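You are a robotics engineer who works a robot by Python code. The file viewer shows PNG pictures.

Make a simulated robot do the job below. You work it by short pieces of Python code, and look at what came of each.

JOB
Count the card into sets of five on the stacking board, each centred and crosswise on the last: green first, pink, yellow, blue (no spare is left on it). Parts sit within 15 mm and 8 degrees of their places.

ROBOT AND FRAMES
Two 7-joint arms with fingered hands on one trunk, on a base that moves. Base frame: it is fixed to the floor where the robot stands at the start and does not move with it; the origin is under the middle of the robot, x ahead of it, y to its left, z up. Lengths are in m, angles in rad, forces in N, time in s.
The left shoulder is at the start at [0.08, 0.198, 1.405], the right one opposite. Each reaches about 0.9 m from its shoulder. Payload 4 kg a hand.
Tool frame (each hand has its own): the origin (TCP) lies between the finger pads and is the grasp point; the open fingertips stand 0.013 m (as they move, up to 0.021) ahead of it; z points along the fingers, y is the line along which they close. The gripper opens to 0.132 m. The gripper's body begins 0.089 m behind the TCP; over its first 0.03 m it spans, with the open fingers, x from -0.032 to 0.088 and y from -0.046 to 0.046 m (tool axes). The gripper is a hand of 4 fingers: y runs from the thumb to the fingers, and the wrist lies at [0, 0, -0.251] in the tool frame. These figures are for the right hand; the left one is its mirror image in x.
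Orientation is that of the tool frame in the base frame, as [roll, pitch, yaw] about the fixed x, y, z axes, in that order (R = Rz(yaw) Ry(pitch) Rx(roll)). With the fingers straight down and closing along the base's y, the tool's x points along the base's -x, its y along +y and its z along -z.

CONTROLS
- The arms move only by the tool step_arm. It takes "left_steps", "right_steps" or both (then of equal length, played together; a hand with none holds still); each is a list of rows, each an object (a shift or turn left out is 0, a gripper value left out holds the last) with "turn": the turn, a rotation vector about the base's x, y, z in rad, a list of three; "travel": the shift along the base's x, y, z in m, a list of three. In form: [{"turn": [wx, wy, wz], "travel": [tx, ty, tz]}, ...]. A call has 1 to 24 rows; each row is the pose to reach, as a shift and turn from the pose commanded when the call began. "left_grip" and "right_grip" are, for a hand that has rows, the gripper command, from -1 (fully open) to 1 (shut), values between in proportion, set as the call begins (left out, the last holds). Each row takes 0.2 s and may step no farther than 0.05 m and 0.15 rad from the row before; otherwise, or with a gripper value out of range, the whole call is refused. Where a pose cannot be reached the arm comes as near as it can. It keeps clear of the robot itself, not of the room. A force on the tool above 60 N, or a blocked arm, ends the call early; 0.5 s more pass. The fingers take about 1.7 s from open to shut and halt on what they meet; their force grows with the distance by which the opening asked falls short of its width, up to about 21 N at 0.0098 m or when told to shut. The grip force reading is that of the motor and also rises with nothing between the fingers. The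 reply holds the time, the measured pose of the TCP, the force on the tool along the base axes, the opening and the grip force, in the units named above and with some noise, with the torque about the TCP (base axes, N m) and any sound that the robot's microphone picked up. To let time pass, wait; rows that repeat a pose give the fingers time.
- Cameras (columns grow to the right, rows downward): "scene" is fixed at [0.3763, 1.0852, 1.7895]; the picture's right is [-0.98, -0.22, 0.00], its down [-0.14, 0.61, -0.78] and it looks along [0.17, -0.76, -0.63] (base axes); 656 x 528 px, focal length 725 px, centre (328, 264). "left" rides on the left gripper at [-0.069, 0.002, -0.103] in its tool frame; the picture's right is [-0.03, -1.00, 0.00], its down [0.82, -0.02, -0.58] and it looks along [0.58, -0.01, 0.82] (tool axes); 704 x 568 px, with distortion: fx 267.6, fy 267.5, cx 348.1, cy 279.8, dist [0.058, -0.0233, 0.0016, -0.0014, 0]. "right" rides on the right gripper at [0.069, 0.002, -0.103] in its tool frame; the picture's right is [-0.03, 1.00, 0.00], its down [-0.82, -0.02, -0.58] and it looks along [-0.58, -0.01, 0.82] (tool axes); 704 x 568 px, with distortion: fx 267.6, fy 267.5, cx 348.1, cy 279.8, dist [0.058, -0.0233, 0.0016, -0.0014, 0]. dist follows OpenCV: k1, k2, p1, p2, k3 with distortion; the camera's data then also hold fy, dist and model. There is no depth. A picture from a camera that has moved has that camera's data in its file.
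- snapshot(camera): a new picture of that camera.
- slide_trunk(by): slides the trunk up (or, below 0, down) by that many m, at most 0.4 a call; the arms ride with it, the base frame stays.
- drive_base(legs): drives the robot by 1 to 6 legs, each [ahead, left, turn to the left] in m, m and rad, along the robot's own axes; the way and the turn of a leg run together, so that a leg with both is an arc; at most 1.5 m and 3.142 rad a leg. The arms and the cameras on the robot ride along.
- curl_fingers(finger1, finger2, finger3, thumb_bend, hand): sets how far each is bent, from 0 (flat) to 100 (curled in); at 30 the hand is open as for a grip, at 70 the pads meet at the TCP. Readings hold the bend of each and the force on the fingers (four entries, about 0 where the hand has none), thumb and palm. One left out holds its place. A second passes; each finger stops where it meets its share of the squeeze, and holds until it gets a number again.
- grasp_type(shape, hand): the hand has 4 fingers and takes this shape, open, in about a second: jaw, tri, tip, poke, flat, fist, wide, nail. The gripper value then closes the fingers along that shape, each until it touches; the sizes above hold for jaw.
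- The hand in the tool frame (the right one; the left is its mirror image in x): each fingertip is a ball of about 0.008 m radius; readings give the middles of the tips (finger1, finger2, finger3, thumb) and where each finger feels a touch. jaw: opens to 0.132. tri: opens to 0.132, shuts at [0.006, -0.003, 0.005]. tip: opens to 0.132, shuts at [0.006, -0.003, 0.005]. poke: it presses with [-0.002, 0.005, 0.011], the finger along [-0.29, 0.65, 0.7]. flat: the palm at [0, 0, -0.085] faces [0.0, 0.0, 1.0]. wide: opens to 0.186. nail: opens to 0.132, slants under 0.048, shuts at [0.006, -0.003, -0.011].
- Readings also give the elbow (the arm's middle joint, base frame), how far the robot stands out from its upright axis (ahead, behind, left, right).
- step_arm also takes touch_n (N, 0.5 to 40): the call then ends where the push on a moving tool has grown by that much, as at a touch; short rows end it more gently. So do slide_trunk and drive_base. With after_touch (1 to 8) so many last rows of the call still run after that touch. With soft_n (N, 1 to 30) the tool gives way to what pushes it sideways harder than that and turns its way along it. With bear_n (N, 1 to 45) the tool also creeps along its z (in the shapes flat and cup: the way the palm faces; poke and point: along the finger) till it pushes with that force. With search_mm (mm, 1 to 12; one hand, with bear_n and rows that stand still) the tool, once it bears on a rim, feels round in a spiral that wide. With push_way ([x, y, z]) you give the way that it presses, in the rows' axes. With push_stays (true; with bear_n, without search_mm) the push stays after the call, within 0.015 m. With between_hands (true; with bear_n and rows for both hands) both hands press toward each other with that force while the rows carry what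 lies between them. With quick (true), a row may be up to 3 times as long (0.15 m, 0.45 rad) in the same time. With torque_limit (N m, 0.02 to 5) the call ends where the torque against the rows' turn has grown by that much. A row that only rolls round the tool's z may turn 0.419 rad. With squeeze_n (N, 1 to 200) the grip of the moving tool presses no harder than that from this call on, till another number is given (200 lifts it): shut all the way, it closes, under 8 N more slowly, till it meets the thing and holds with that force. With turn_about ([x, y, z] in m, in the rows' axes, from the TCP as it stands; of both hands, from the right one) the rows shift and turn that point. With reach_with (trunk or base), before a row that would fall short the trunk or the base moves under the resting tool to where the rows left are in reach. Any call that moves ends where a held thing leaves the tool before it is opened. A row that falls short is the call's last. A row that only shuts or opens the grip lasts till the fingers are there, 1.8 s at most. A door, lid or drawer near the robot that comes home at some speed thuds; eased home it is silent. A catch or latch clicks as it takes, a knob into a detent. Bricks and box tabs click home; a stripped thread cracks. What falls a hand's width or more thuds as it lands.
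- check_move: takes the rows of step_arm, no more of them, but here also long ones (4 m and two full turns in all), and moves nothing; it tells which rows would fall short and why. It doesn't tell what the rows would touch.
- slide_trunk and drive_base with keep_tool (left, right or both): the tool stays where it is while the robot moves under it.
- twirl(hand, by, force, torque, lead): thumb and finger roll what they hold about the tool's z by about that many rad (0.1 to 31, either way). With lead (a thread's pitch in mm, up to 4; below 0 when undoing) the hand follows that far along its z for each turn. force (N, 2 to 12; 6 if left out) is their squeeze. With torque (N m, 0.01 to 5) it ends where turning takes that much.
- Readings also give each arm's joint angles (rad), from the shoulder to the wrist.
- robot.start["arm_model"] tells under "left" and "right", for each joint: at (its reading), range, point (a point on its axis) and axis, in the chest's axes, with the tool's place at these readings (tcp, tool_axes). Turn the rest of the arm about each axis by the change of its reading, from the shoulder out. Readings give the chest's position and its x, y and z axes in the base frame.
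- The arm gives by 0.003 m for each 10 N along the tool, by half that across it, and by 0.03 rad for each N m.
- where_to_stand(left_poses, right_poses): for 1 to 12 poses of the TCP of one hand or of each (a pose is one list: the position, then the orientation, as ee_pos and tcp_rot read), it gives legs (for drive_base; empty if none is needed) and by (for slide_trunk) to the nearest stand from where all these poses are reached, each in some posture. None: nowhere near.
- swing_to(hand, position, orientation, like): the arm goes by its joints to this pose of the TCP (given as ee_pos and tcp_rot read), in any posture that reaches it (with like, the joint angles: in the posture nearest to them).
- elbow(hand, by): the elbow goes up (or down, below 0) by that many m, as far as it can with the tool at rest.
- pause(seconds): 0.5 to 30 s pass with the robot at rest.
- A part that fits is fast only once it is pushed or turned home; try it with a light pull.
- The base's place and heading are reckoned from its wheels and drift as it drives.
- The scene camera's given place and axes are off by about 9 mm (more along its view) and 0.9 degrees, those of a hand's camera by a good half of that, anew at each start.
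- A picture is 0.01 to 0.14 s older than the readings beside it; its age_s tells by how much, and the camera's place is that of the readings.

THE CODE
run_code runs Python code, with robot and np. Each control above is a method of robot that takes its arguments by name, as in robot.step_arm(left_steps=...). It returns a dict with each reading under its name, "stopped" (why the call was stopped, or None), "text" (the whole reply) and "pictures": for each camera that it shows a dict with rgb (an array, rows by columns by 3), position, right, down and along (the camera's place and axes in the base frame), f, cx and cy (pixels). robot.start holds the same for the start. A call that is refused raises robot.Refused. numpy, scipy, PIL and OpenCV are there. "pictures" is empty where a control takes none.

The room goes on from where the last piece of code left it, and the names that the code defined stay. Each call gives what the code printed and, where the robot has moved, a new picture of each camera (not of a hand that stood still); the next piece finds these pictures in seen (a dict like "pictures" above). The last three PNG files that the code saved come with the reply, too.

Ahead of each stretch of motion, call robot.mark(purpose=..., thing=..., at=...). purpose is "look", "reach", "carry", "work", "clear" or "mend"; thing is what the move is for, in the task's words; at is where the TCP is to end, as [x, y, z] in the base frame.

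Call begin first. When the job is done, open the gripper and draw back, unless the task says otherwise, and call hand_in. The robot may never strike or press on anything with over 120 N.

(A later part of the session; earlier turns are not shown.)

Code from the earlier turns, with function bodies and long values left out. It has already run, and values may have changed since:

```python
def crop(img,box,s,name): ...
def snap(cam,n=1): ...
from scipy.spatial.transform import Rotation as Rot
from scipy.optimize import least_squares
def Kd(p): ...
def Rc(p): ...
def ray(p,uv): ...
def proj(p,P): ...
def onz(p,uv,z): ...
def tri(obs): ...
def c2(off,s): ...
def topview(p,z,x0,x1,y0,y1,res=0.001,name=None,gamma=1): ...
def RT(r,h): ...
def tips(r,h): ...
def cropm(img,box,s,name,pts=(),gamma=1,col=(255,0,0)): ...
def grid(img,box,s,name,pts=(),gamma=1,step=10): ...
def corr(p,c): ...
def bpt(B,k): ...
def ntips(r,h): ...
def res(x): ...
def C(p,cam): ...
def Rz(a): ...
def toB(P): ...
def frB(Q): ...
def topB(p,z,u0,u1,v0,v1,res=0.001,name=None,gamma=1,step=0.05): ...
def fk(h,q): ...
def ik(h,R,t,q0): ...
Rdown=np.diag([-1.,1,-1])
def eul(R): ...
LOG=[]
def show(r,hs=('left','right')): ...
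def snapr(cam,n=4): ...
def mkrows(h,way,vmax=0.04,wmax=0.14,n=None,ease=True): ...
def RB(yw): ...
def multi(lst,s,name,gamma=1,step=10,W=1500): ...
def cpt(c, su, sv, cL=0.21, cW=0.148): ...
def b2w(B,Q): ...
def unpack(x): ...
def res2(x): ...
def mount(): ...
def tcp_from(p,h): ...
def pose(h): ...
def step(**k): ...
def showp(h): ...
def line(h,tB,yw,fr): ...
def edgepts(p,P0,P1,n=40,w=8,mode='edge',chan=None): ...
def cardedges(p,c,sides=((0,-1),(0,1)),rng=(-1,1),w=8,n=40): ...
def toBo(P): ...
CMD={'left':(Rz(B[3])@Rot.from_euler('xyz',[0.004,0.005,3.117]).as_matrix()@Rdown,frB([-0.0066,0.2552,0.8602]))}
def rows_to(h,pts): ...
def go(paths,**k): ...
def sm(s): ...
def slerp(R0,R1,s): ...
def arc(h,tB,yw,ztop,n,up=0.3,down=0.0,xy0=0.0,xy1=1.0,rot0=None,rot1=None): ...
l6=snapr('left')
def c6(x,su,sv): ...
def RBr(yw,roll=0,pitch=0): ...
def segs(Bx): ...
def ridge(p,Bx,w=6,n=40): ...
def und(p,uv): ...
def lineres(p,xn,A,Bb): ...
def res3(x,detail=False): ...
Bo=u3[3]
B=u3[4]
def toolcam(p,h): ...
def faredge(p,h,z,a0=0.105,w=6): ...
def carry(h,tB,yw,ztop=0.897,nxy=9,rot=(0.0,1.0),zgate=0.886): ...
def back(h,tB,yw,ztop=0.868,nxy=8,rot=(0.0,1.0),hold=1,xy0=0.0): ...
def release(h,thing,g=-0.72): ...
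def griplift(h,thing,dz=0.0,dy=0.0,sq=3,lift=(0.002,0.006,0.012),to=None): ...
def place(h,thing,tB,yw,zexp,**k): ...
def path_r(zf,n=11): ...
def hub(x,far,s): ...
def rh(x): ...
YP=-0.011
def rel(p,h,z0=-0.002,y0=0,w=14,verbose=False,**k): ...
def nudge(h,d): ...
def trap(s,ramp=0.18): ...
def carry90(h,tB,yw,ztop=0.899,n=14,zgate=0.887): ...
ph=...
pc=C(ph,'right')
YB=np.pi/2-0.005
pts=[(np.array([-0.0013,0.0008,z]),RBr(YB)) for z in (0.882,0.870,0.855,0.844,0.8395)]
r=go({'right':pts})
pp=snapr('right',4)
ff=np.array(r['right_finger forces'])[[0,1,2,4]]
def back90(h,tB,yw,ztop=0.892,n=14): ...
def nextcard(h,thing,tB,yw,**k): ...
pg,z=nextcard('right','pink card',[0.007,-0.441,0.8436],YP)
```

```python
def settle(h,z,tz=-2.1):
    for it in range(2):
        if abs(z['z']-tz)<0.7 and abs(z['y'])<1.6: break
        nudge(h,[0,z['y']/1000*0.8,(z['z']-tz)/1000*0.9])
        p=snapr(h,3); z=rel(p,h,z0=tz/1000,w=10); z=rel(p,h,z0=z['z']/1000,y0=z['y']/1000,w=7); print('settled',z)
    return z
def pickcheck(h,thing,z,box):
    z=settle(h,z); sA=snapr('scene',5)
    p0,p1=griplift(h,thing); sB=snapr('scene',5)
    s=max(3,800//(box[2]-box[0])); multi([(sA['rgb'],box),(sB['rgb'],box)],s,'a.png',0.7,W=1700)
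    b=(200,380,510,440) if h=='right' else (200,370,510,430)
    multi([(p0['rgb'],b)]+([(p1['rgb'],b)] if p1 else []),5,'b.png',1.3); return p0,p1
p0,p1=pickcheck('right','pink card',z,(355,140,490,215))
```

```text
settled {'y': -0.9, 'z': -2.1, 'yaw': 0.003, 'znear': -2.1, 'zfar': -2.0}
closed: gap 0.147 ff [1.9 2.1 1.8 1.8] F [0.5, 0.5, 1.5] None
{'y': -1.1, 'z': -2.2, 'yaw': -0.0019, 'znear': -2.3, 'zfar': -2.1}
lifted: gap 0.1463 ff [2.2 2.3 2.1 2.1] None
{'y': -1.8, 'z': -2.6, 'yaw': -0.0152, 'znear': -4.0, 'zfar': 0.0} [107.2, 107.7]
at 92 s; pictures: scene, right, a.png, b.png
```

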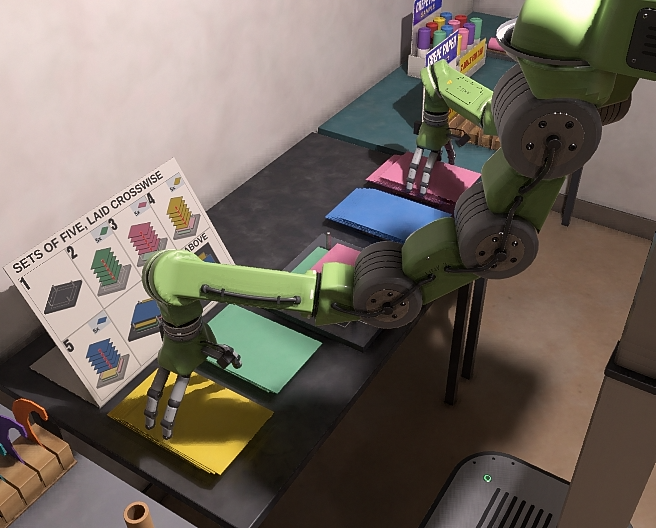

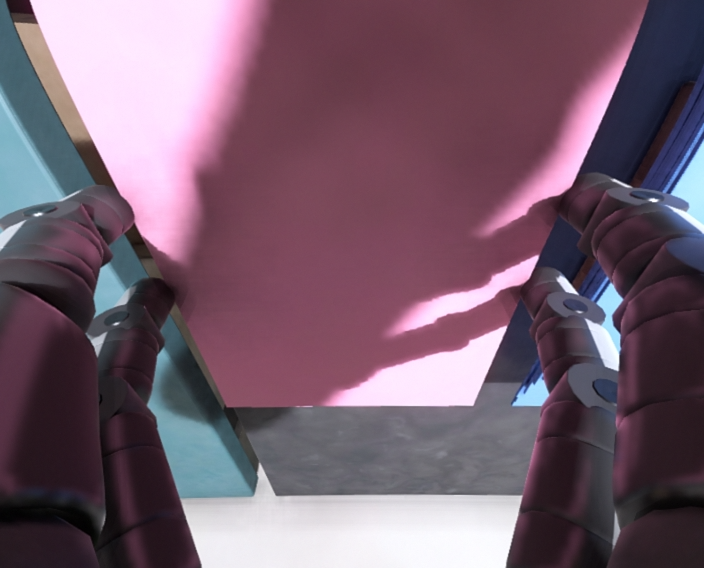

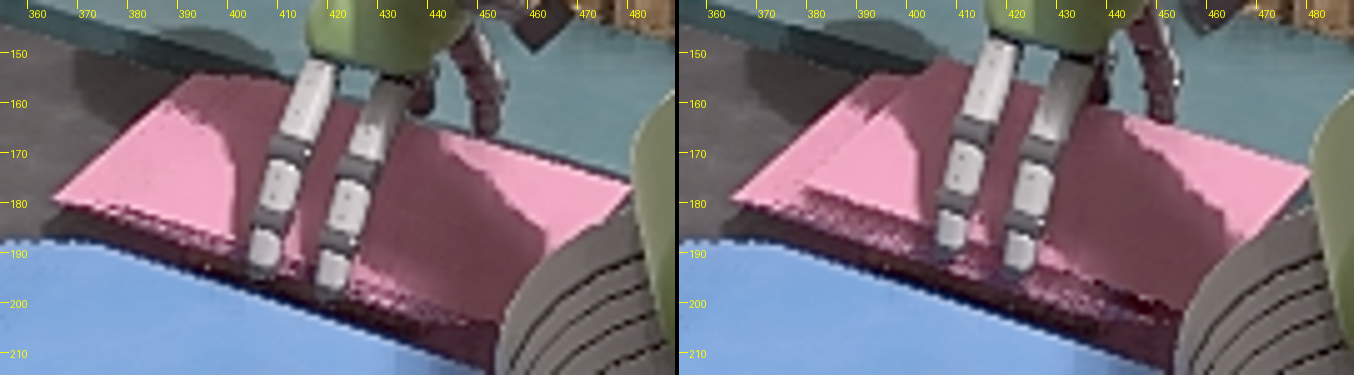

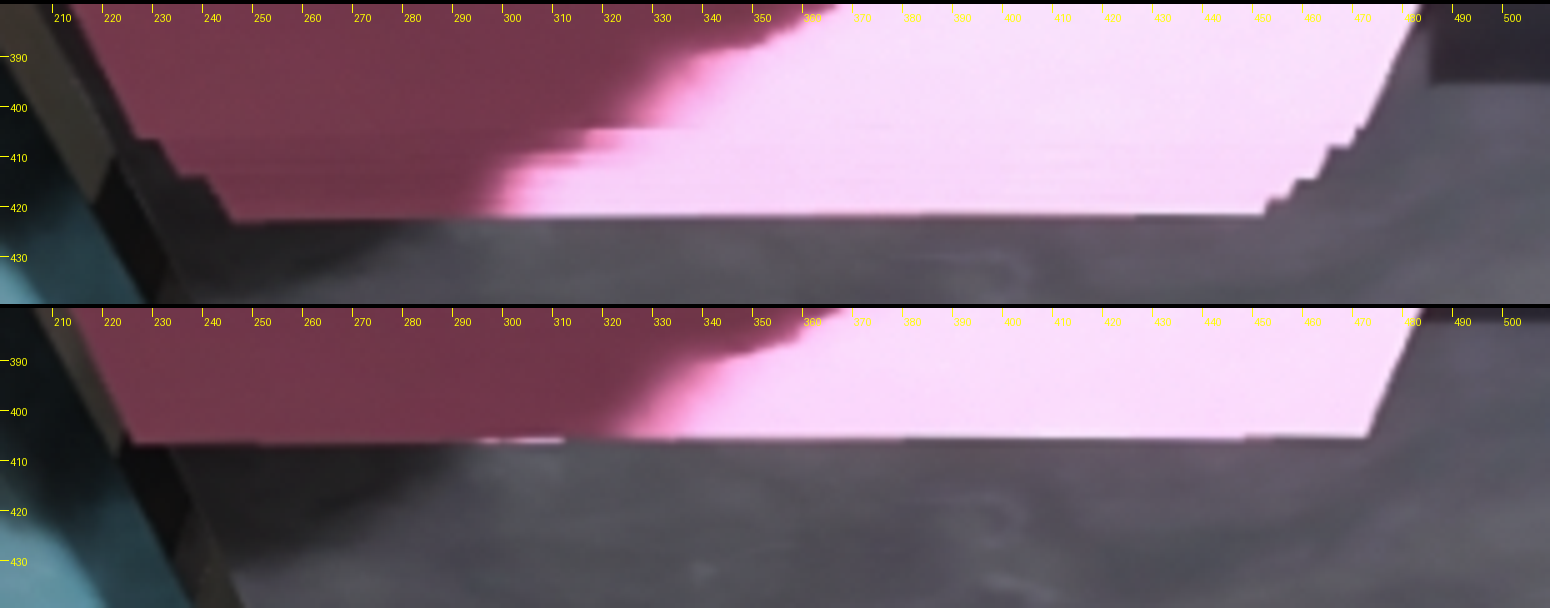

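```python
def rel2(p,h,z0=-0.003,verbose=False):
    z=rel(p,h,z0=z0,w=10); return rel(p,h,z0=z['z']/1000,y0=z['y']/1000,w=7,verbose=verbose)
print(rel2(p1,'right',verbose=True))
q,_=toolcam(p1,'right'); print([onz(q,uv,-0.002) for uv in ((225.8,406.6),(473.2,405.2))])
```

```text
{-1: [[-73.6, -73.5, -73.5, -73.5, -73.5, -73.5, -73.5, -73.5, -73.5, -73.5, -73.5, -73.5], [-79.0, -79.0, -79.0, -79.0, -78.9, -79.0, -79.0, -78.9, -78.9, -75.5, -75.5, -78.9]], 1: [[71.1, 71.1, 71.2, 71.2, 71.2, 71.2, 71.3, 71.3, 71.3, 71.3, 71.4, 71.4], [72.4, 72.4, 72.6, 72.5, 72.6, 72.6, 72.7, 72.7, 72.7, 72.7, 72.7, 72.8]]}
{'y': -1.9, 'z': -2.5, 'yaw': -0.0153, 'znear': -3.9, 'zfar': 0.2}
[array([ 0.1057, -0.0759, -0.002 ]), array([ 0.1064,  0.0732, -0.002 ])]
at 92 s; pictures: none, as the robot has not moved
```

```python
def place(h,thing,tB,yw,zexp,**k):
    p=carry90(h,tB,yw,**k) if h=='right' else carry(h,tB,yw,**k)
    txt=robot.check_move(**{h+'_steps':rows_to(h,p)})['text']; assert 'every row' in txt,txt
    r=go({h:p}); ff=np.array(r[h+'_finger forces'])[[0,1,2,4]]; print('at board: gap',r[h+'_finger_gap'],'ff',ff,'F',r[h+'_contact_force'],r['stopped']); showp(h)
    p=snapr(h,3); z=rel(p,h,z0=zexp,w=7); print(z)
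    ok=r['stopped'] is None and ff.min()>0.3 and abs(z['znear']-z['zfar'])<5
    if ok:
        release(h,thing); p=snapr(h,3)
    else: print('NOT released')
    return ok,p
ok,pp=place('right','pink card',[-0.0025,0.0003,0.8392],YB,-0.0028)
if ok:
    print(rel2(pp,'right',-0.008),faredge(pp,'right',-0.008)); grid(pp['rgb'],(0,0,704,568),1,'a.png',(),0.8,50)
    pg,z=nextcard('right','pink card',[0.015,-0.4425,0.8404],YP); grid(pg['rgb'],(200,380,510,440),5,'b.png');
```

```text
at board: gap 0.1371 ff [0.  0.  0.  0.1] F [-1.0, 0.2, -1.5] stopped in row 11 (right hand): the held thing left the tool; the commanded pose is now the measured one
right true TCP in B [ 0.0006 -0.1198  0.8962] rpy [0.0037 0.0045 1.0868]
{'y': 1.8, 'z': -4.0, 'yaw': -0.0002, 'znear': -4.8, 'zfar': -2.7}
NOT released
at 94 s; pictures: scene, right
```

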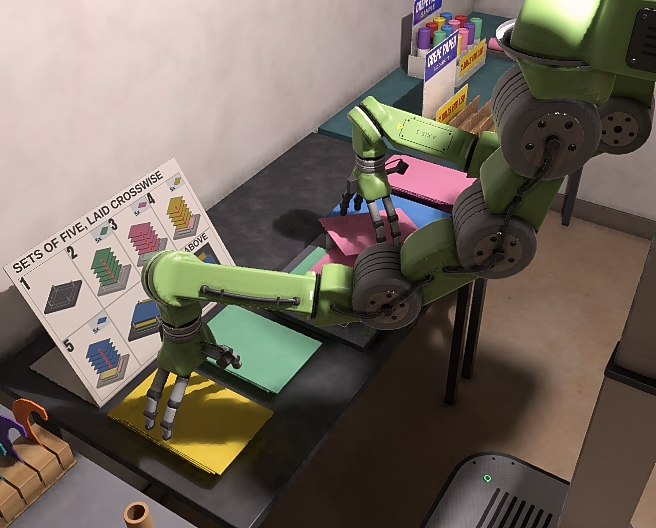

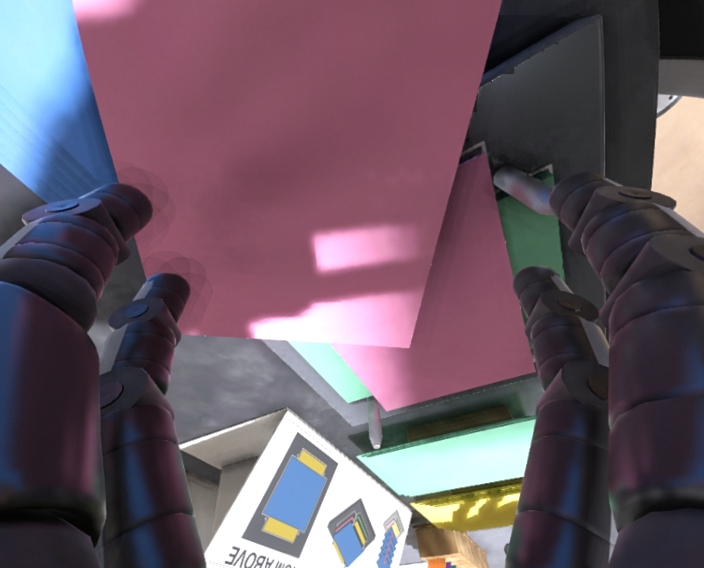

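```python
print(LOG[-1]['text'])
f1=snapr('right',5); fs=snapr('scene',8); fl=snapr('left',3)
grid(fs['rgb'],(280,150,480,290),7,'a.png',(),0.7); grid(f1['rgb'],(0,0,704,568),2,'b.png',(),0.7,50);
```

```text
clock: 94.3
left_ee_pos: [0.7548, 0.3604, 0.8949]
left_tcp_rot: [-3.137, 0.0, -0.362]
left_contact_force: [-0.8, -0.2, -0.5]
left_torque: [0.03, 0.03, 0.03]
left_finger_gap: 0.1593
left_gripper_force: 0.0
left_shape: wide
left_bend: [18.0, 18.0, 18.0, 10.0]
left_finger forces: [0.0, 0.1, 0.0, 0.0, 0.1, 0.0]
left_fingertips: [[-0.0178, 0.0877, -0.0025], [0.0186, 0.0871, -0.0028], [0.0177, -0.0883, -0.0031], [-0.0193, -0.0876, -0.003]]
left_joint angles: [0.52, 0.236, 0.482, 0.995, 2.416, 2.112, 0.337]
left_elbow: [0.4509, 0.3141, 1.1435]
right_ee_pos: [0.5466, -0.165, 0.8951]
right_tcp_rot: [3.137, -0.007, -2.413]
right_contact_force: [-1.0, 0.2, -1.5]
right_torque: [0.05, 0.04, 0.0]
right_finger_gap: 0.1371
right_gripper_force: 0.1
right_shape: wide
right_bend: [27.0, 27.0, 27.0, 23.0]
right_finger forces: [0.0, 0.0, 0.0, 0.0, 0.1, 0.0]
right_fingertips: [[0.0179, 0.0766, 0.003], [-0.0165, 0.077, 0.0034], [-0.018, -0.0782, 0.0031], [0.018, -0.0771, 0.0026]]
right_joint angles: [-0.175, -0.117, 0.831, 1.016, 2.391, 2.15, -0.101]
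right_elbow: [0.2451, -0.1005, 1.1346]
right joints allow a turn about the tool's z of: [3.142, -2.967]
trunk travel left (down, up): [-0.816, 0.024]
robot x, y, heading: [0.1252, 0.1334, -0.375]
stands out: [0.589, 0.275, 0.537, 0.276]
chest position: [0.1301, 0.1322, 1.4069]
chest axes: [[0.9318, -0.3629, -0.0022], [0.3629, 0.9318, 0.0], [0.0021, -0.0008, 1.0]]
stopped in row 11 (right hand): the held thing left the tool; the commanded pose is now the measured one
at 94 s; pictures: a.png, b.png
```

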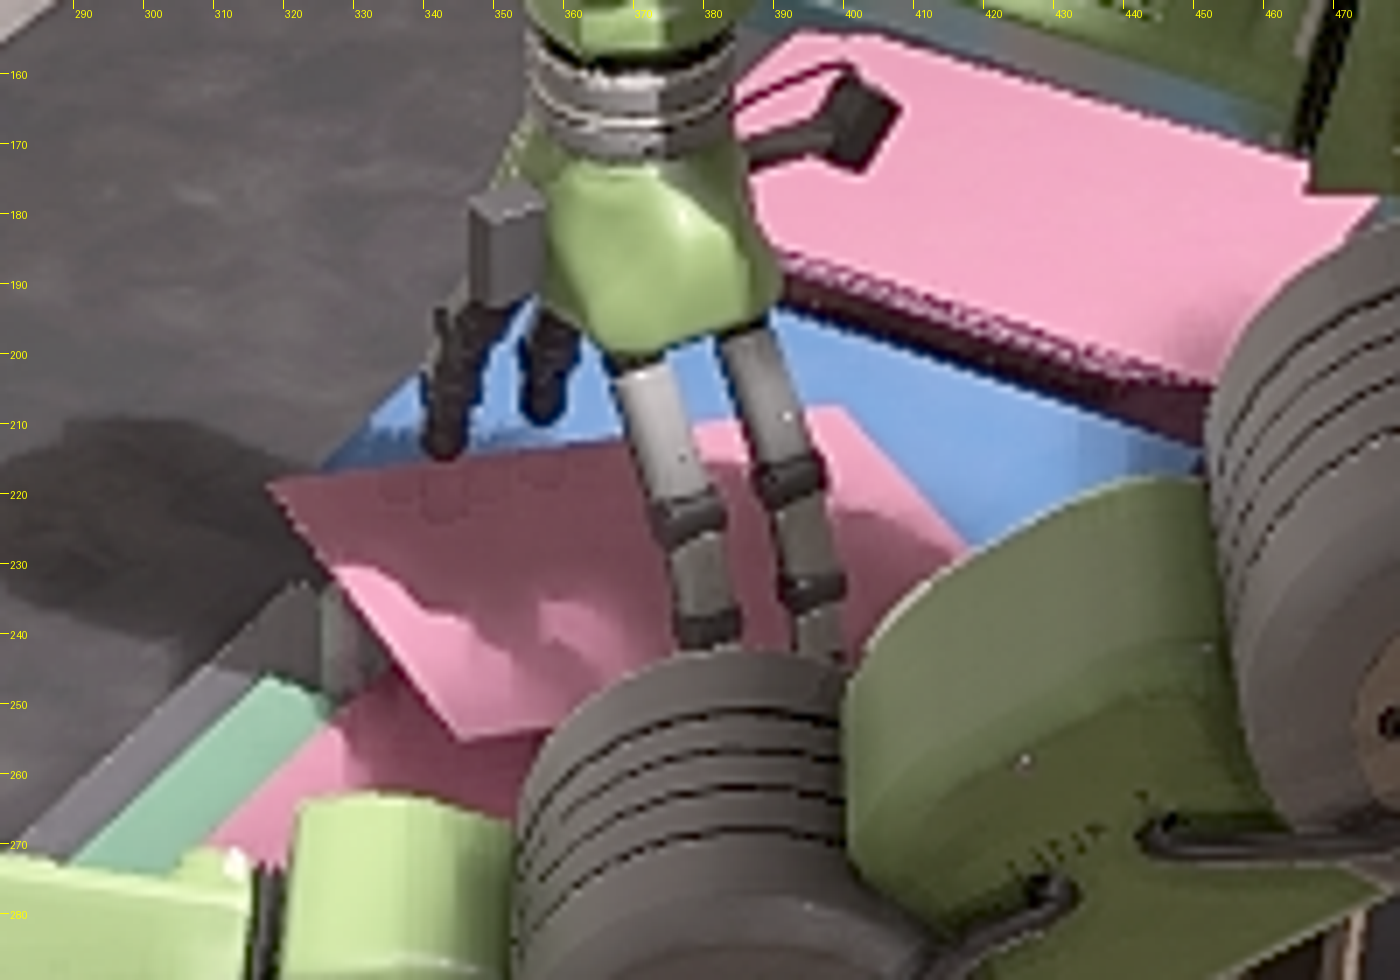

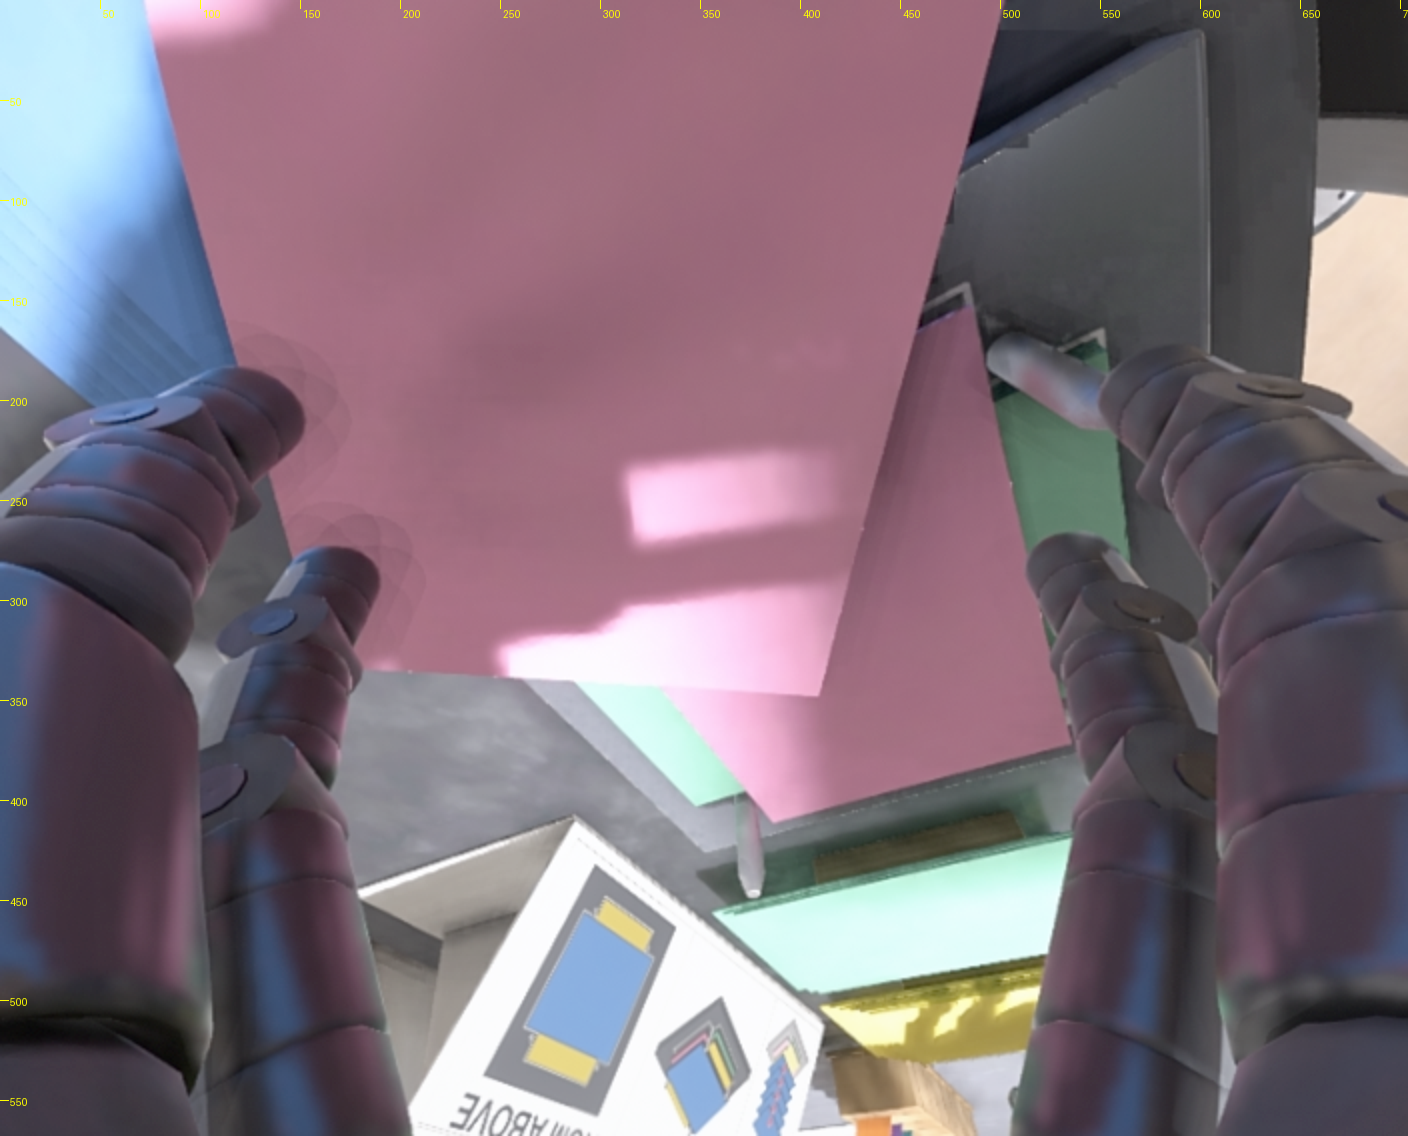

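```python
s7b=c2((280,150),7); scC=C(fs,'scene'); pc=C(f1,'right')
obp=[(scC,Bo,1,-1,s7b(265,482)),(scC,Bo,1,1,s7b(461,742)),(scC,Bo,-1,-1,s7b(842,405)),(pc,B,1,1,(409.3,347.7))]
obl=[((1,1),(-1,1),[(499,1),(470,105),(440,225)]),((1,1),(1,-1),[(183,334.3),(300,340.5)]),((1,-1),(-1,-1),[(72.5,1),(100,112),(140,258)])]
def rf(x):
    o=[proj(p,b2w(b,c6(x,su,sv)))[0]-uv for p,b,su,sv,uv in obp]
    for a,b,uv in obl: o.append(lineres(pc,und(pc,uv),np.array([frB(c6(x,*a))]*len(uv)),np.array([frB(c6(x,*b))]*len(uv))))
    return np.concatenate(o)
ff=least_squares(rf,[0.02,-0.14,0.86,0,-0.2,1.0]); FX=ff.x; print(FX,np.round(ff.fun,1)); 
for a in(-1,1):
    for b in (-1,1): print(a,b,c6(FX,a,b))
Rf=Rot.from_euler('xyz',FX[3:]).as_matrix(); print('peg in card frame',(np.array([0.0829,-0.0829,0.868])-FX[:3])@Rf,(np.array([-0.0829,-0.0829,0.868])-FX[:3])@Rf)
print('tips',toB(tips(LOG[-1],'right')))
```

```text
[ 0.0092 -0.1577  0.8551 -0.0017 -0.1508  0.9734] [ 0.8  0.   0.  -0.2 -0.3  1.  -0.5 -0.2  0.8 -1.3  0.2  0.1  0.1 -0.   0.5 -0.5]
-1 -1 [ 0.012  -0.2852  0.8395]
-1 1 [-0.1104 -0.2019  0.8392]
1 -1 [ 0.1288 -0.1135  0.871 ]
1 1 [ 0.0064 -0.0302  0.8708]
peg in card frame [ 0.1041 -0.0188 -0.0028] [0.0119 0.1182 0.0114]
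tips [[-0.0765 -0.1014  0.8926]
 [-0.061  -0.0707  0.8919]
 [ 0.0773 -0.1411  0.8915]
 [ 0.0597 -0.1725  0.8923]]
at 94 s; pictures: none, as the robot has not moved
```

```python
CMD['right']=pose('right'); R0,t0=CMD['right']; a=toB(t0)
Rg=Rz(B[3])@Rf@Rdown; nrm=Rf[:,2]; tg=FX[:3]+nrm*0.0015
pts=[(a+(tg+nrm*0.034-a)*0.35,slerp(R0,Rg,0.3)),(a+(tg+nrm*0.034-a)*0.85,slerp(R0,Rg,0.75)),(tg+nrm*0.026,Rg),(tg+nrm*0.014,Rg),(tg+nrm*0.005,Rg),(tg,Rg)]
print(np.array([p for p,_ in pts])); txt=robot.check_move(right_steps=rows_to('right',pts))['text']; print(txt)
robot.mark(purpose='mend',thing='fallen pink card',at=[float(x) for x in frB(tg)])
if 'every row' in txt:
    r=go({'right':pts},right_grip=-0.75); show(r,['right']); showp('right')
    pg=snapr('right',4); z=rel2(pg,'right',-0.0015,True); print(z,faredge(pg,'right',z['z']/1000))
```

```text
[[ 0.0025 -0.1346  0.8941]
 [ 0.0053 -0.1558  0.8911]
 [ 0.0068 -0.1611  0.8823]
 [ 0.0079 -0.1596  0.8704]
 [ 0.0086 -0.1585  0.8615]
 [ 0.0091 -0.1579  0.8566]]
every row is in reach
right fingertips at the last pose, as now bent (base frame): [[0.483, -0.151, 0.85], [0.512, -0.131, 0.856], [0.601, -0.257, 0.856], [0.571, -0.277, 0.851]]
t 95.7 stopped None
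right B [ 0.008  -0.1585  0.8553] rot [ 0.072 -0.134  0.974] F [0.4, -0.6, 0.0] gap 0.1615 gf 0.1 ff [0.0, 0.0, 0.0, 0.0, 0.1, 0.0]
["right joints allow a turn about the tool's z of: [2.967, -2.967]"]
right true TCP in B [ 0.0085 -0.1588  0.8578] rpy [ 0.     -0.1476  0.9721]
{-1: [[-73.2, -73.2, -73.2, -73.2, -73.2, -73.3, -73.2, -73.3, -73.2, -73.2, -73.2, -73.2], [-72.9, -73.0, -73.0, -73.0, -73.0, -73.0, -73.0, -73.0, -73.0, -73.0, -73.0, -73.0]], 1: [[75.4, 75.3, 75.4, 75.4, 75.3, 75.3, 75.3, 75.3, 75.3, 75.3, 75.3, 75.2], [74.6, 74.5, 74.5, 74.6, 74.4, 74.5, 74.5, 74.5, 74.5, 74.5, 74.4, 74.4]]}
{'y': 0.9, 'z': -1.3, 'yaw': -0.0023, 'znear': -1.1, 'zfar': -1.7} [106.1, 105.4]
at 96 s; pictures: scene, right
```

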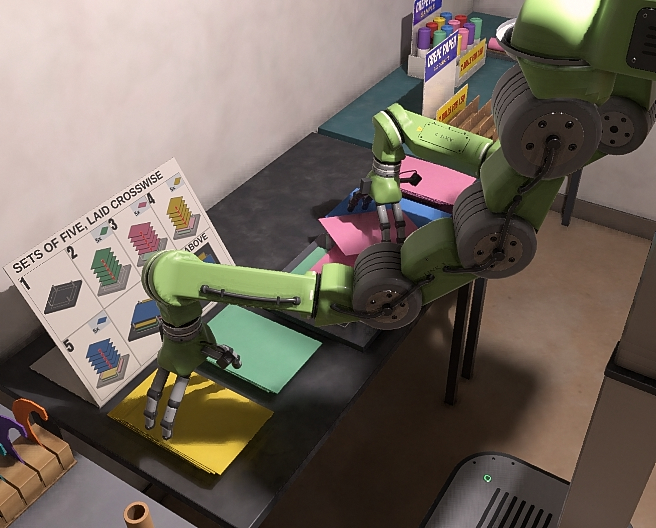

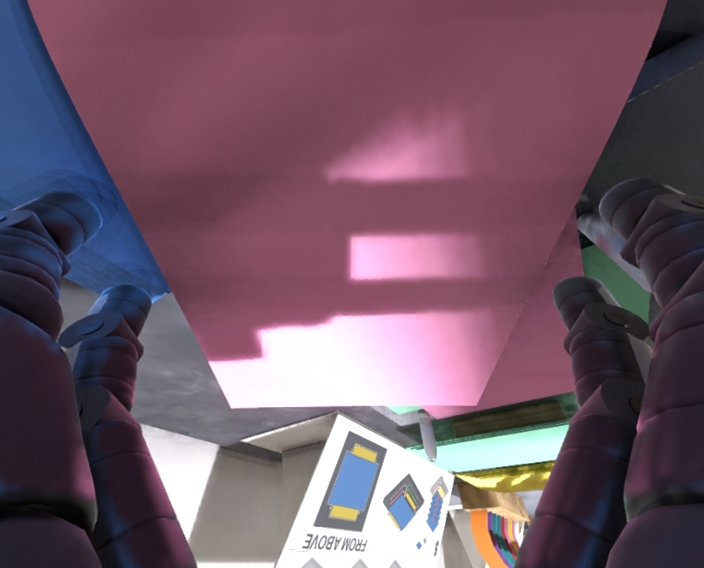

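```python
def st(h,r,z0=-0.003):
    p=snapr(h,3); z=rel2(p,h,z0); T=np.array(r[h+'_fingertips'])
    print('t',r['clock'],'gap',r[h+'_finger_gap'],'gf',r[h+'_gripper_force'],'ff',np.array(r[h+'_finger forces'])[[0,1,2,4]],'tips y,z',np.round(np.abs(T[:,1]).mean()*1000,1),np.round(T[:,2].mean()*1000,1),z,r['stopped']); return p,z
r=go({'right':[(tg,Rg)]},right_grip=-0.5,squeeze_n=3); pa,z=st('right',r)
r=go({'right':[(tg+[0,0,dz],Rg) for dz in (0.002,0.006)]}); pb,z=st('right',r)
r=go({'right':[(tg+[0,0,0.007],Rg)]},right_grip=-0.4,squeeze_n=7); pc_,z=st('right',r)
multi([(p_['rgb'],b) for p_ in (pb,pc_) for b in ((10,165,210,345),(500,160,700,340))],4,'a.png',0.5,W=1700)
```

```text
t 96.8 gap 0.1487 gf 3.7 ff [3.2 3.1 3.  2.5] tips y,z 81.0 1.1 {'y': -0.8, 'z': -0.4, 'yaw': -0.0036, 'znear': -0.1, 'zfar': -0.9} None
t 97.7 gap 0.1462 gf 3.3 ff [2.8 2.9 3.1 2.6] tips y,z 81.0 1.1 {'y': -1.6, 'z': -1.3, 'yaw': -0.0034, 'znear': -0.8, 'zfar': -2.2} None
t 98.1 gap 0.145 gf 6.8 ff [4.8 5.2 5.8 4.3] tips y,z 79.8 2.1 {'y': -1.2, 'z': -1.7, 'yaw': -0.003, 'znear': -1.6, 'zfar': -1.8} None
at 98 s; pictures: scene, right, a.png
```

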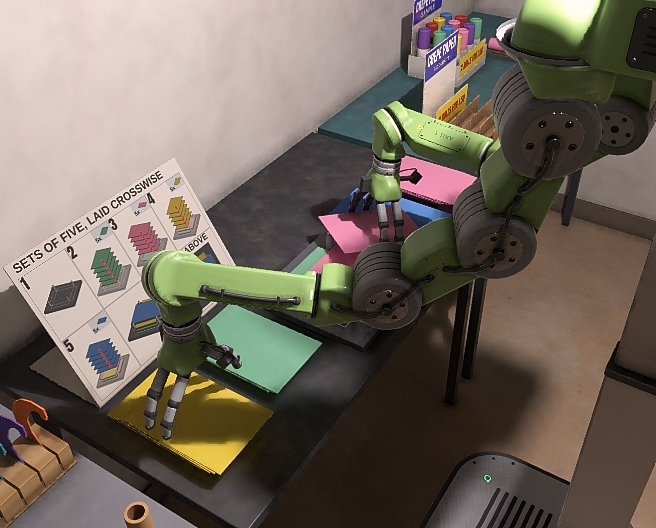

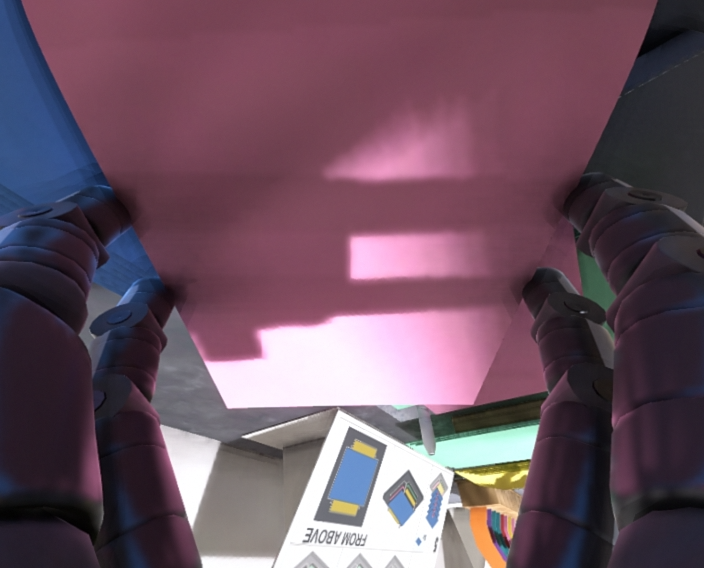

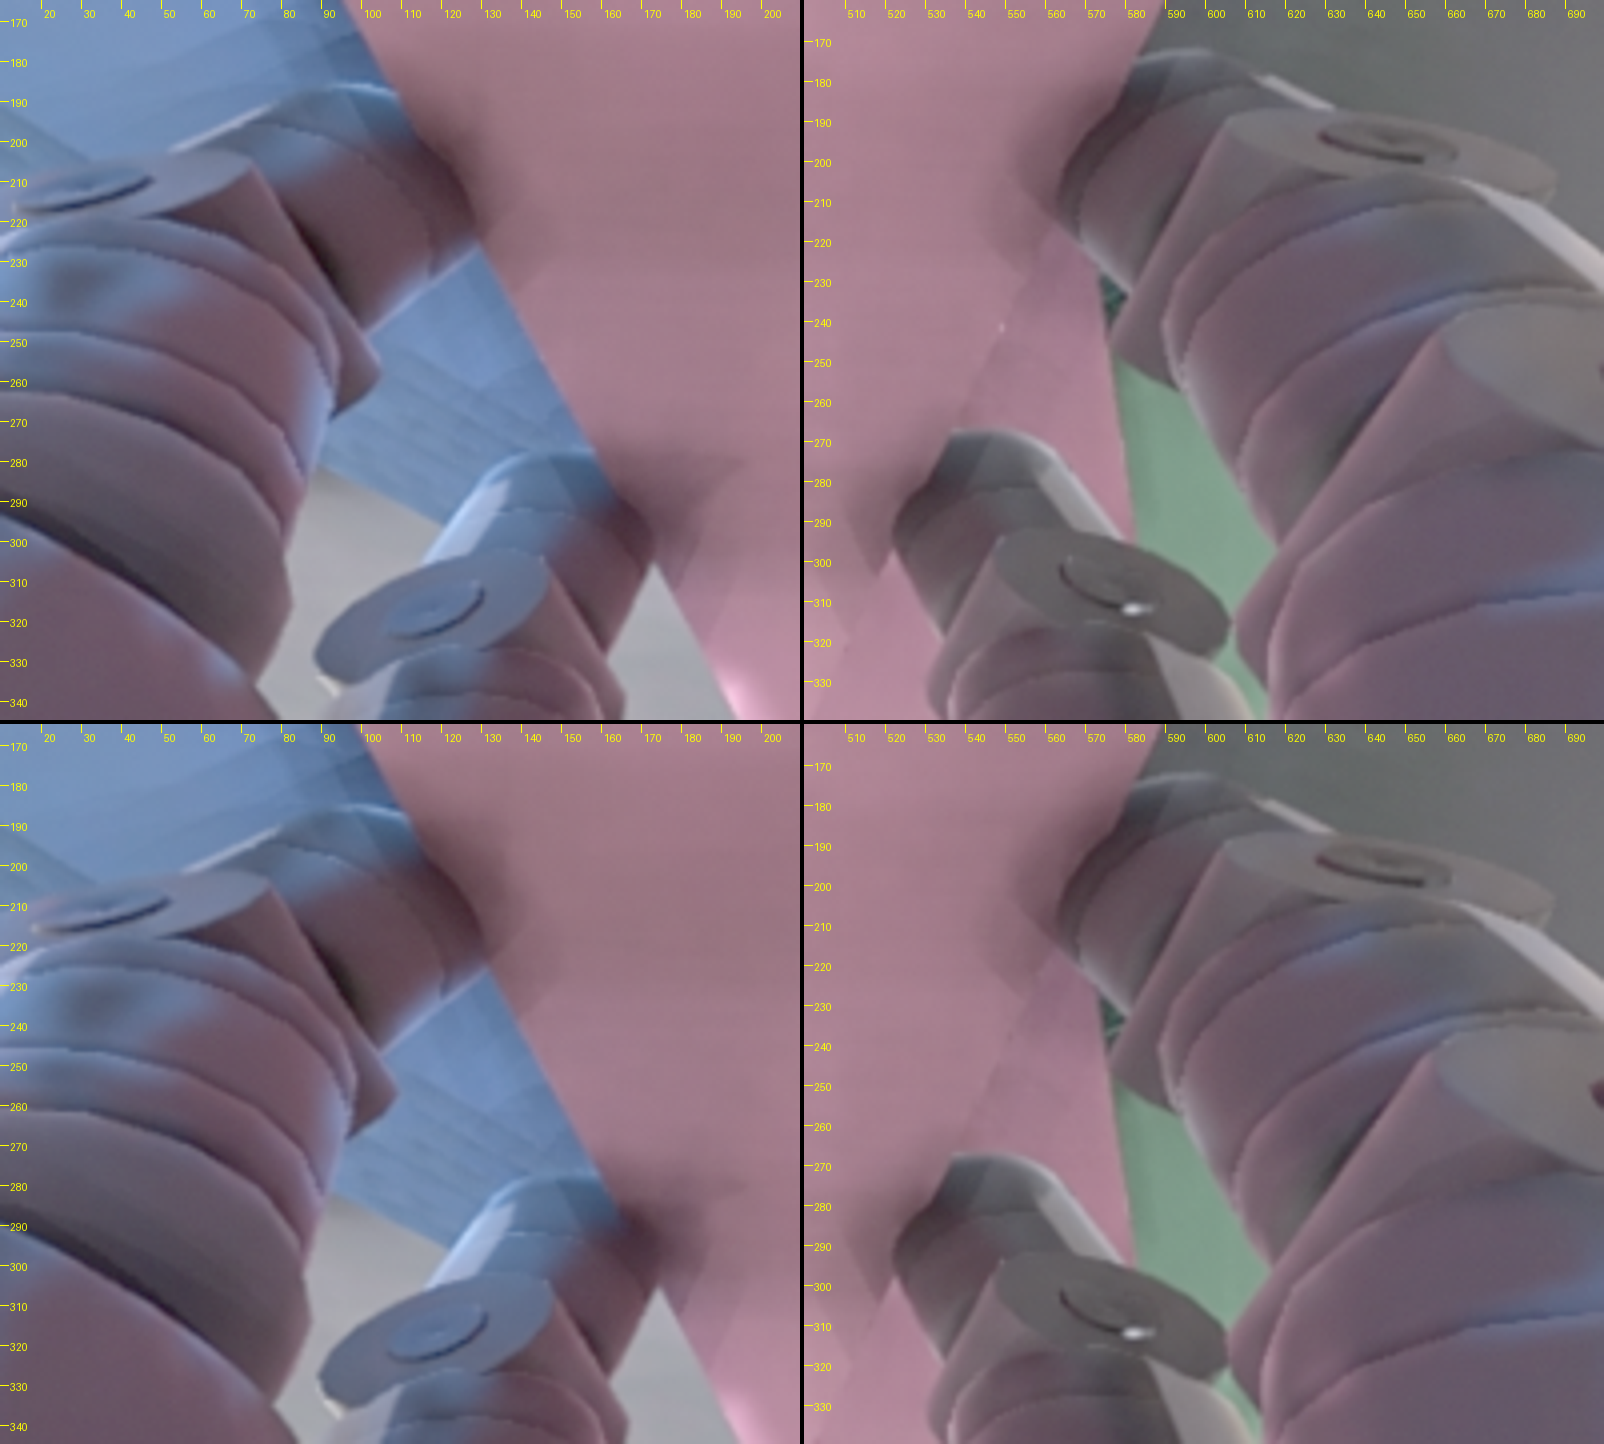

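```python
robot.mark(purpose='carry',thing='pink card',at=[float(x) for x in frB([0,0,0.838])])
R0,t0=CMD['right']; a=toB(t0); YB=np.pi/2+0.002; b=np.array([-0.001,-0.0003,0.886]); n=12; pts=[]
for i in range(1,n+1):
    s=i/n; p=a+(b-a)*sm((s-0.08)/0.92); p[2]=a[2]+(0.899-a[2])*sm(s/0.4)+(b[2]-0.899)*sm((s-0.75)/0.25); pts.append((p,slerp(R0,RBr(YB),sm((s-0.1)/0.85))))
txt=robot.check_move(right_steps=rows_to('right',pts))['text']; assert 'every row' in txt
r=go({'right':pts}); ph,z=st('right',r); showp('right')
def boardcheck(p,h):
    pc=C(p,h); o=[]
    for su in (-1,1):
        for v0,v1 in ((-0.07,-0.03),(0.085,0.125)):
            e=edgepts(pc,frB([su*0.1342,v0,0.8161]),frB([su*0.1342,v1,0.8161]),8,4); o.append(round(float(np.median([toB(onz(pc,x[:2],0.8161))[0]*1000 for x in e])),1))
    return o
print(boardcheck(ph,'right'))
```

```text
t 101.7 gap 0.1444 gf 7.6 ff [6.  6.1 7.1 4.9] tips y,z 79.5 1.7 {'y': -1.5, 'z': -1.5, 'yaw': 0.0082, 'znear': -0.7, 'zfar': -3.0} None
right true TCP in B [-0.002  -0.002   0.8853] rpy [-0.0009  0.0009  1.573 ]
[-135.7, -135.8, 134.3, 135.0]
at 102 s; pictures: scene, right
```

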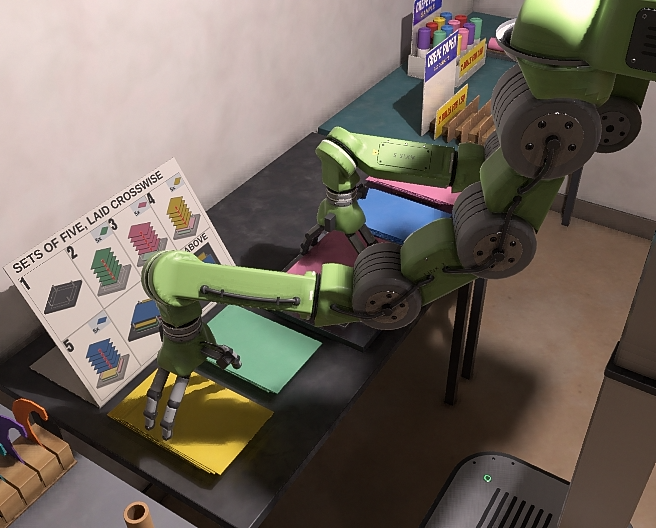

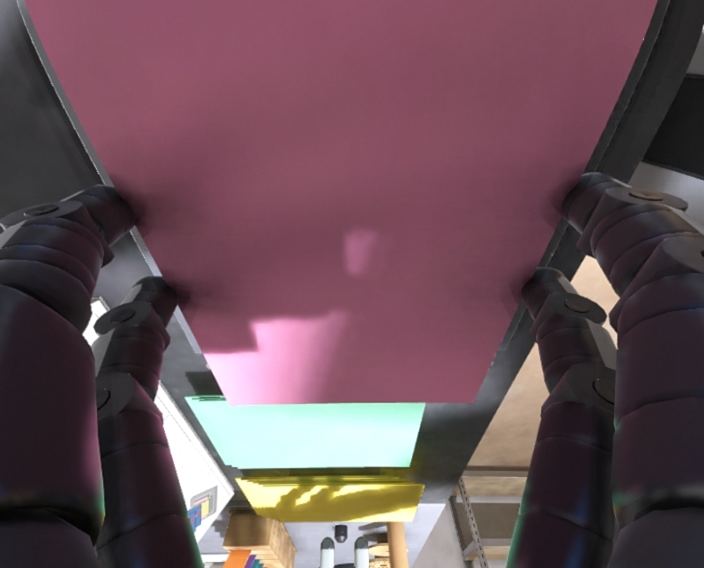

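```python
pts=[(np.array([-0.001,0.0005,z]),RBr(np.pi/2-0.005)) for z in (0.881,0.869,0.854,0.843,0.8378)]
r=go({'right':pts}); pp,z=st('right',r); showp('right'); print(r['right_contact_force'])
if np.array(r['right_finger forces'])[[0,1,2,4]].min()>0.3 and abs(z['znear']-z['zfar'])<5:
    release('right','pink card'); pp=snapr('right',4); print(rel2(pp,'right',-0.008),faredge(pp,'right',-0.008)); grid(pp['rgb'],(0,0,704,568),1,'a.png',(),0.8,50)
    YP=-0.003; pg,z=nextcard('right','pink card',[0.0155,-0.4433,0.8403],YP); grid(pg['rgb'],(200,380,510,440),5,'b.png');
```

```text
t 103.1 gap 0.1445 gf 6.9 ff [5.9 6.4 7.2 4.7] tips y,z 79.5 1.7 {'y': -0.3, 'z': -2.5, 'yaw': -0.0002, 'znear': -2.2, 'zfar': -3.2} None
right true TCP in B [-0.0015 -0.0005  0.8389] rpy [0.0016 0.0025 1.5635]
[-0.6, 0.3, -0.1]
{'y': -0.7, 'z': -7.4, 'yaw': -0.0008, 'znear': -7.6, 'zfar': -7.1} [107.9, 107.6]
None
right true TCP in B [ 0.0141 -0.4458  0.8409] rpy [-0.0081  0.0016  0.0002]
{-1: [[-71.6, -71.6, -71.7, -71.7, -71.7, -71.7, -71.7, -71.7, -71.7, -71.8, -71.8, -71.8], [-72.4, -72.4, -72.4, -72.4, -72.4, -72.5, -72.5, -72.5, -72.5, -72.5, -72.5, -72.6]], 1: [[75.7, 75.6, 75.7, 75.7, 75.7, 75.7, 75.8, 75.7, 75.7, 75.8, 75.7, 75.8], [76.1, 76.1, 76.1, 76.0, 76.1, 76.2, 76.1, 76.1, 76.1, 76.2, 76.2, 76.2]]}
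{'y': 1.9, 'z': -3.1, 'yaw': -0.0017, 'znear': -3.4, 'zfar': -2.7} [107.5, 108.8]
at 109 s; pictures: scene, right, a.png, b.png
```

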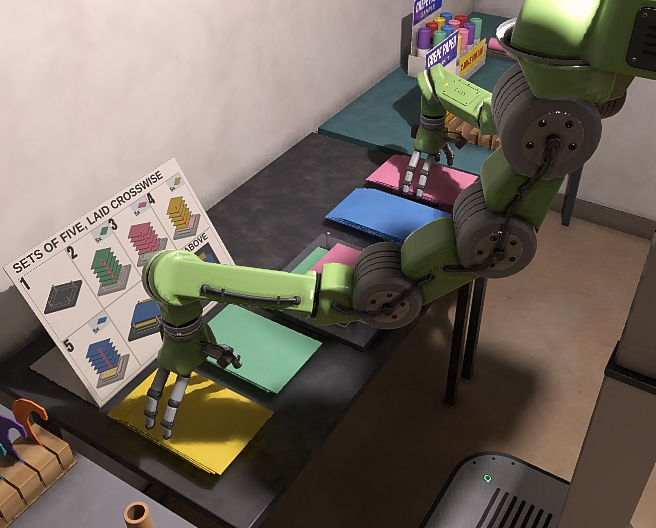

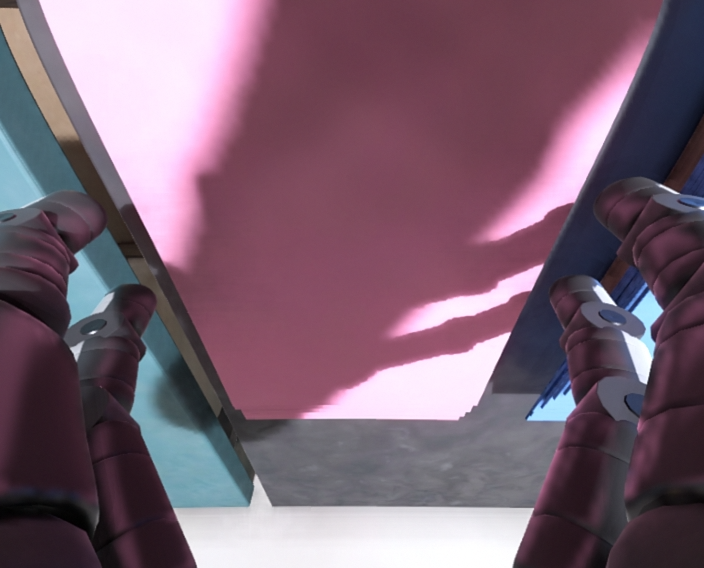

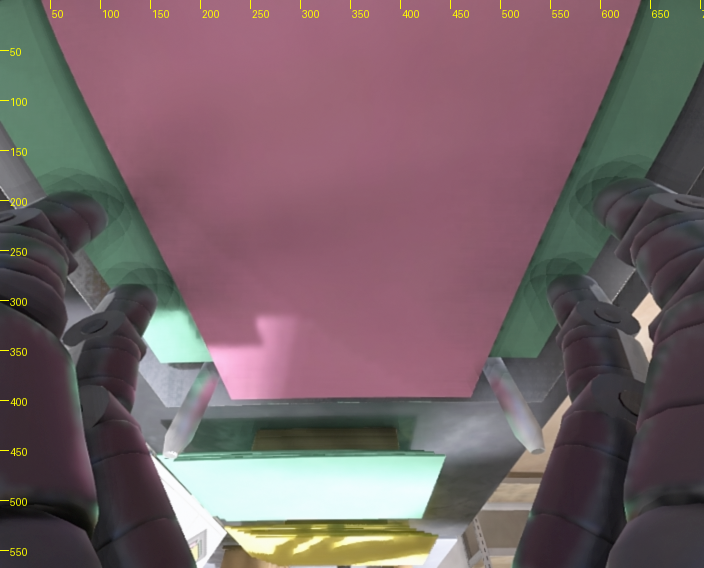

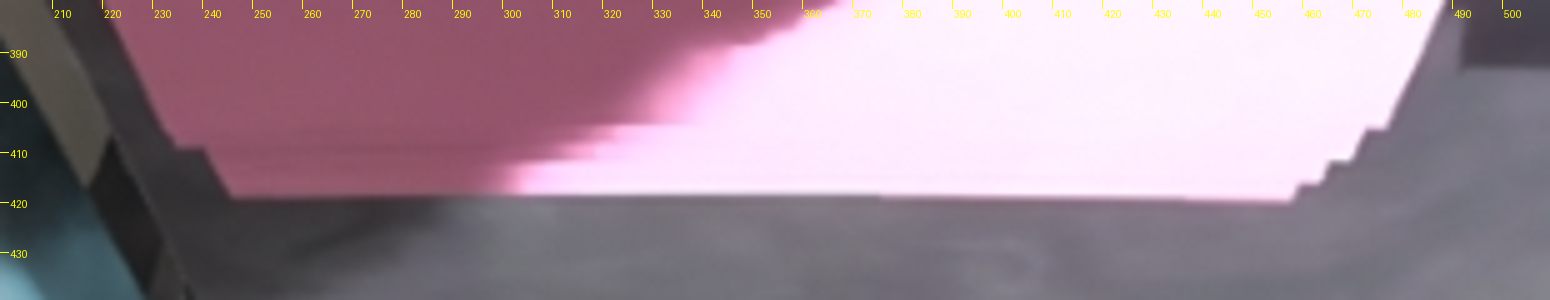

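```python
def ona(q,uv,a):
    o,v=ray(q,uv); return o+v*(a-o[0])/v[0]
q,_=toolcam(pb,'right')
print('DIP near',ona(q,(32.5,211.5),-0.0276),ona(q,(645,195.5),-0.0276),'far',ona(q,(118.5,316.5),0.0084),ona(q,(578.5,306),0.0084))
q,_=toolcam(l6,'left'); print('DIP near',ona(q,(148.5,236),-0.0276),ona(q,(580.5,247),-0.0276),'PIP',ona(q,(128,290),-0.0286))
print(LOG[-1]['text'])
grid(fs['rgb'],(330,185,410,250),14,'a.png',(),0.5)
im=snapr('scene',8); grid(im['rgb'],(130,330,230,450),9,'b.png',(),0.5);
```

```text
DIP near [-0.0276 -0.0758  0.0228] [-0.0276  0.0744  0.0186] far [ 0.0084 -0.0743  0.0217] [0.0084 0.0747 0.0193]
DIP near [-0.0276 -0.0745  0.0214] [-0.0276  0.0748  0.0209] PIP [-0.0286 -0.061   0.0521]
clock: 108.8
left_ee_pos: [0.7555, 0.3599, 0.8954]
left_tcp_rot: [-3.137, 0.0, -0.362]
left_contact_force: [0.3, -0.2, -0.6]
left_torque: [0.01, -0.03, 0.02]
left_finger_gap: 0.1593
left_gripper_force: 0.0
left_shape: wide
left_bend: [18.0, 18.0, 18.0, 10.0]
left_finger forces: [0.0, 0.0, 0.1, 0.0, 0.1, 0.0]
left_fingertips: [[-0.0178, 0.0877, -0.0025], [0.0186, 0.0871, -0.0028], [0.0178, -0.0874, -0.003], [-0.0193, -0.0876, -0.003]]
left_joint angles: [0.52, 0.236, 0.482, 0.993, 2.416, 2.112, 0.335]
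left_elbow: [0.4467, 0.3134, 1.1422]
right_ee_pos: [0.4447, -0.473, 0.8402]
right_tcp_rot: [-3.136, -0.002, 2.783]
right_contact_force: [-1.0, 0.2, 0.4]
right_torque: [0.01, 0.01, -0.02]
right_finger_gap: 0.1605
right_gripper_force: 0.0
right_shape: wide
right_bend: [17.0, 17.0, 17.0, 10.0]
right_finger forces: [0.0, 0.1, 0.1, 0.0, 0.0, 0.1]
right_fingertips: [[0.0181, 0.0879, -0.004], [-0.0182, 0.0879, -0.0031], [-0.0182, -0.0885, -0.0039], [0.0184, -0.0875, -0.0048]]
right_joint angles: [0.522, 0.367, 0.37, 0.766, 2.571, 1.81, 0.468]
right_elbow: [0.2565, -0.2337, 1.149]
right joints allow a turn about the tool's z of: [2.443, -3.491]
trunk travel left (down, up): [-0.816, 0.024]
robot x, y, heading: [0.1252, 0.1333, -0.375]
stands out: [0.577, 0.275, 0.537, 0.547]
chest position: [0.1298, 0.1303, 1.4063]
chest axes: [[0.9318, -0.363, -0.0026], [0.363, 0.9318, 0.0001], [0.0024, -0.001, 1.0]]
at 109 s; pictures: a.png, b.png
```

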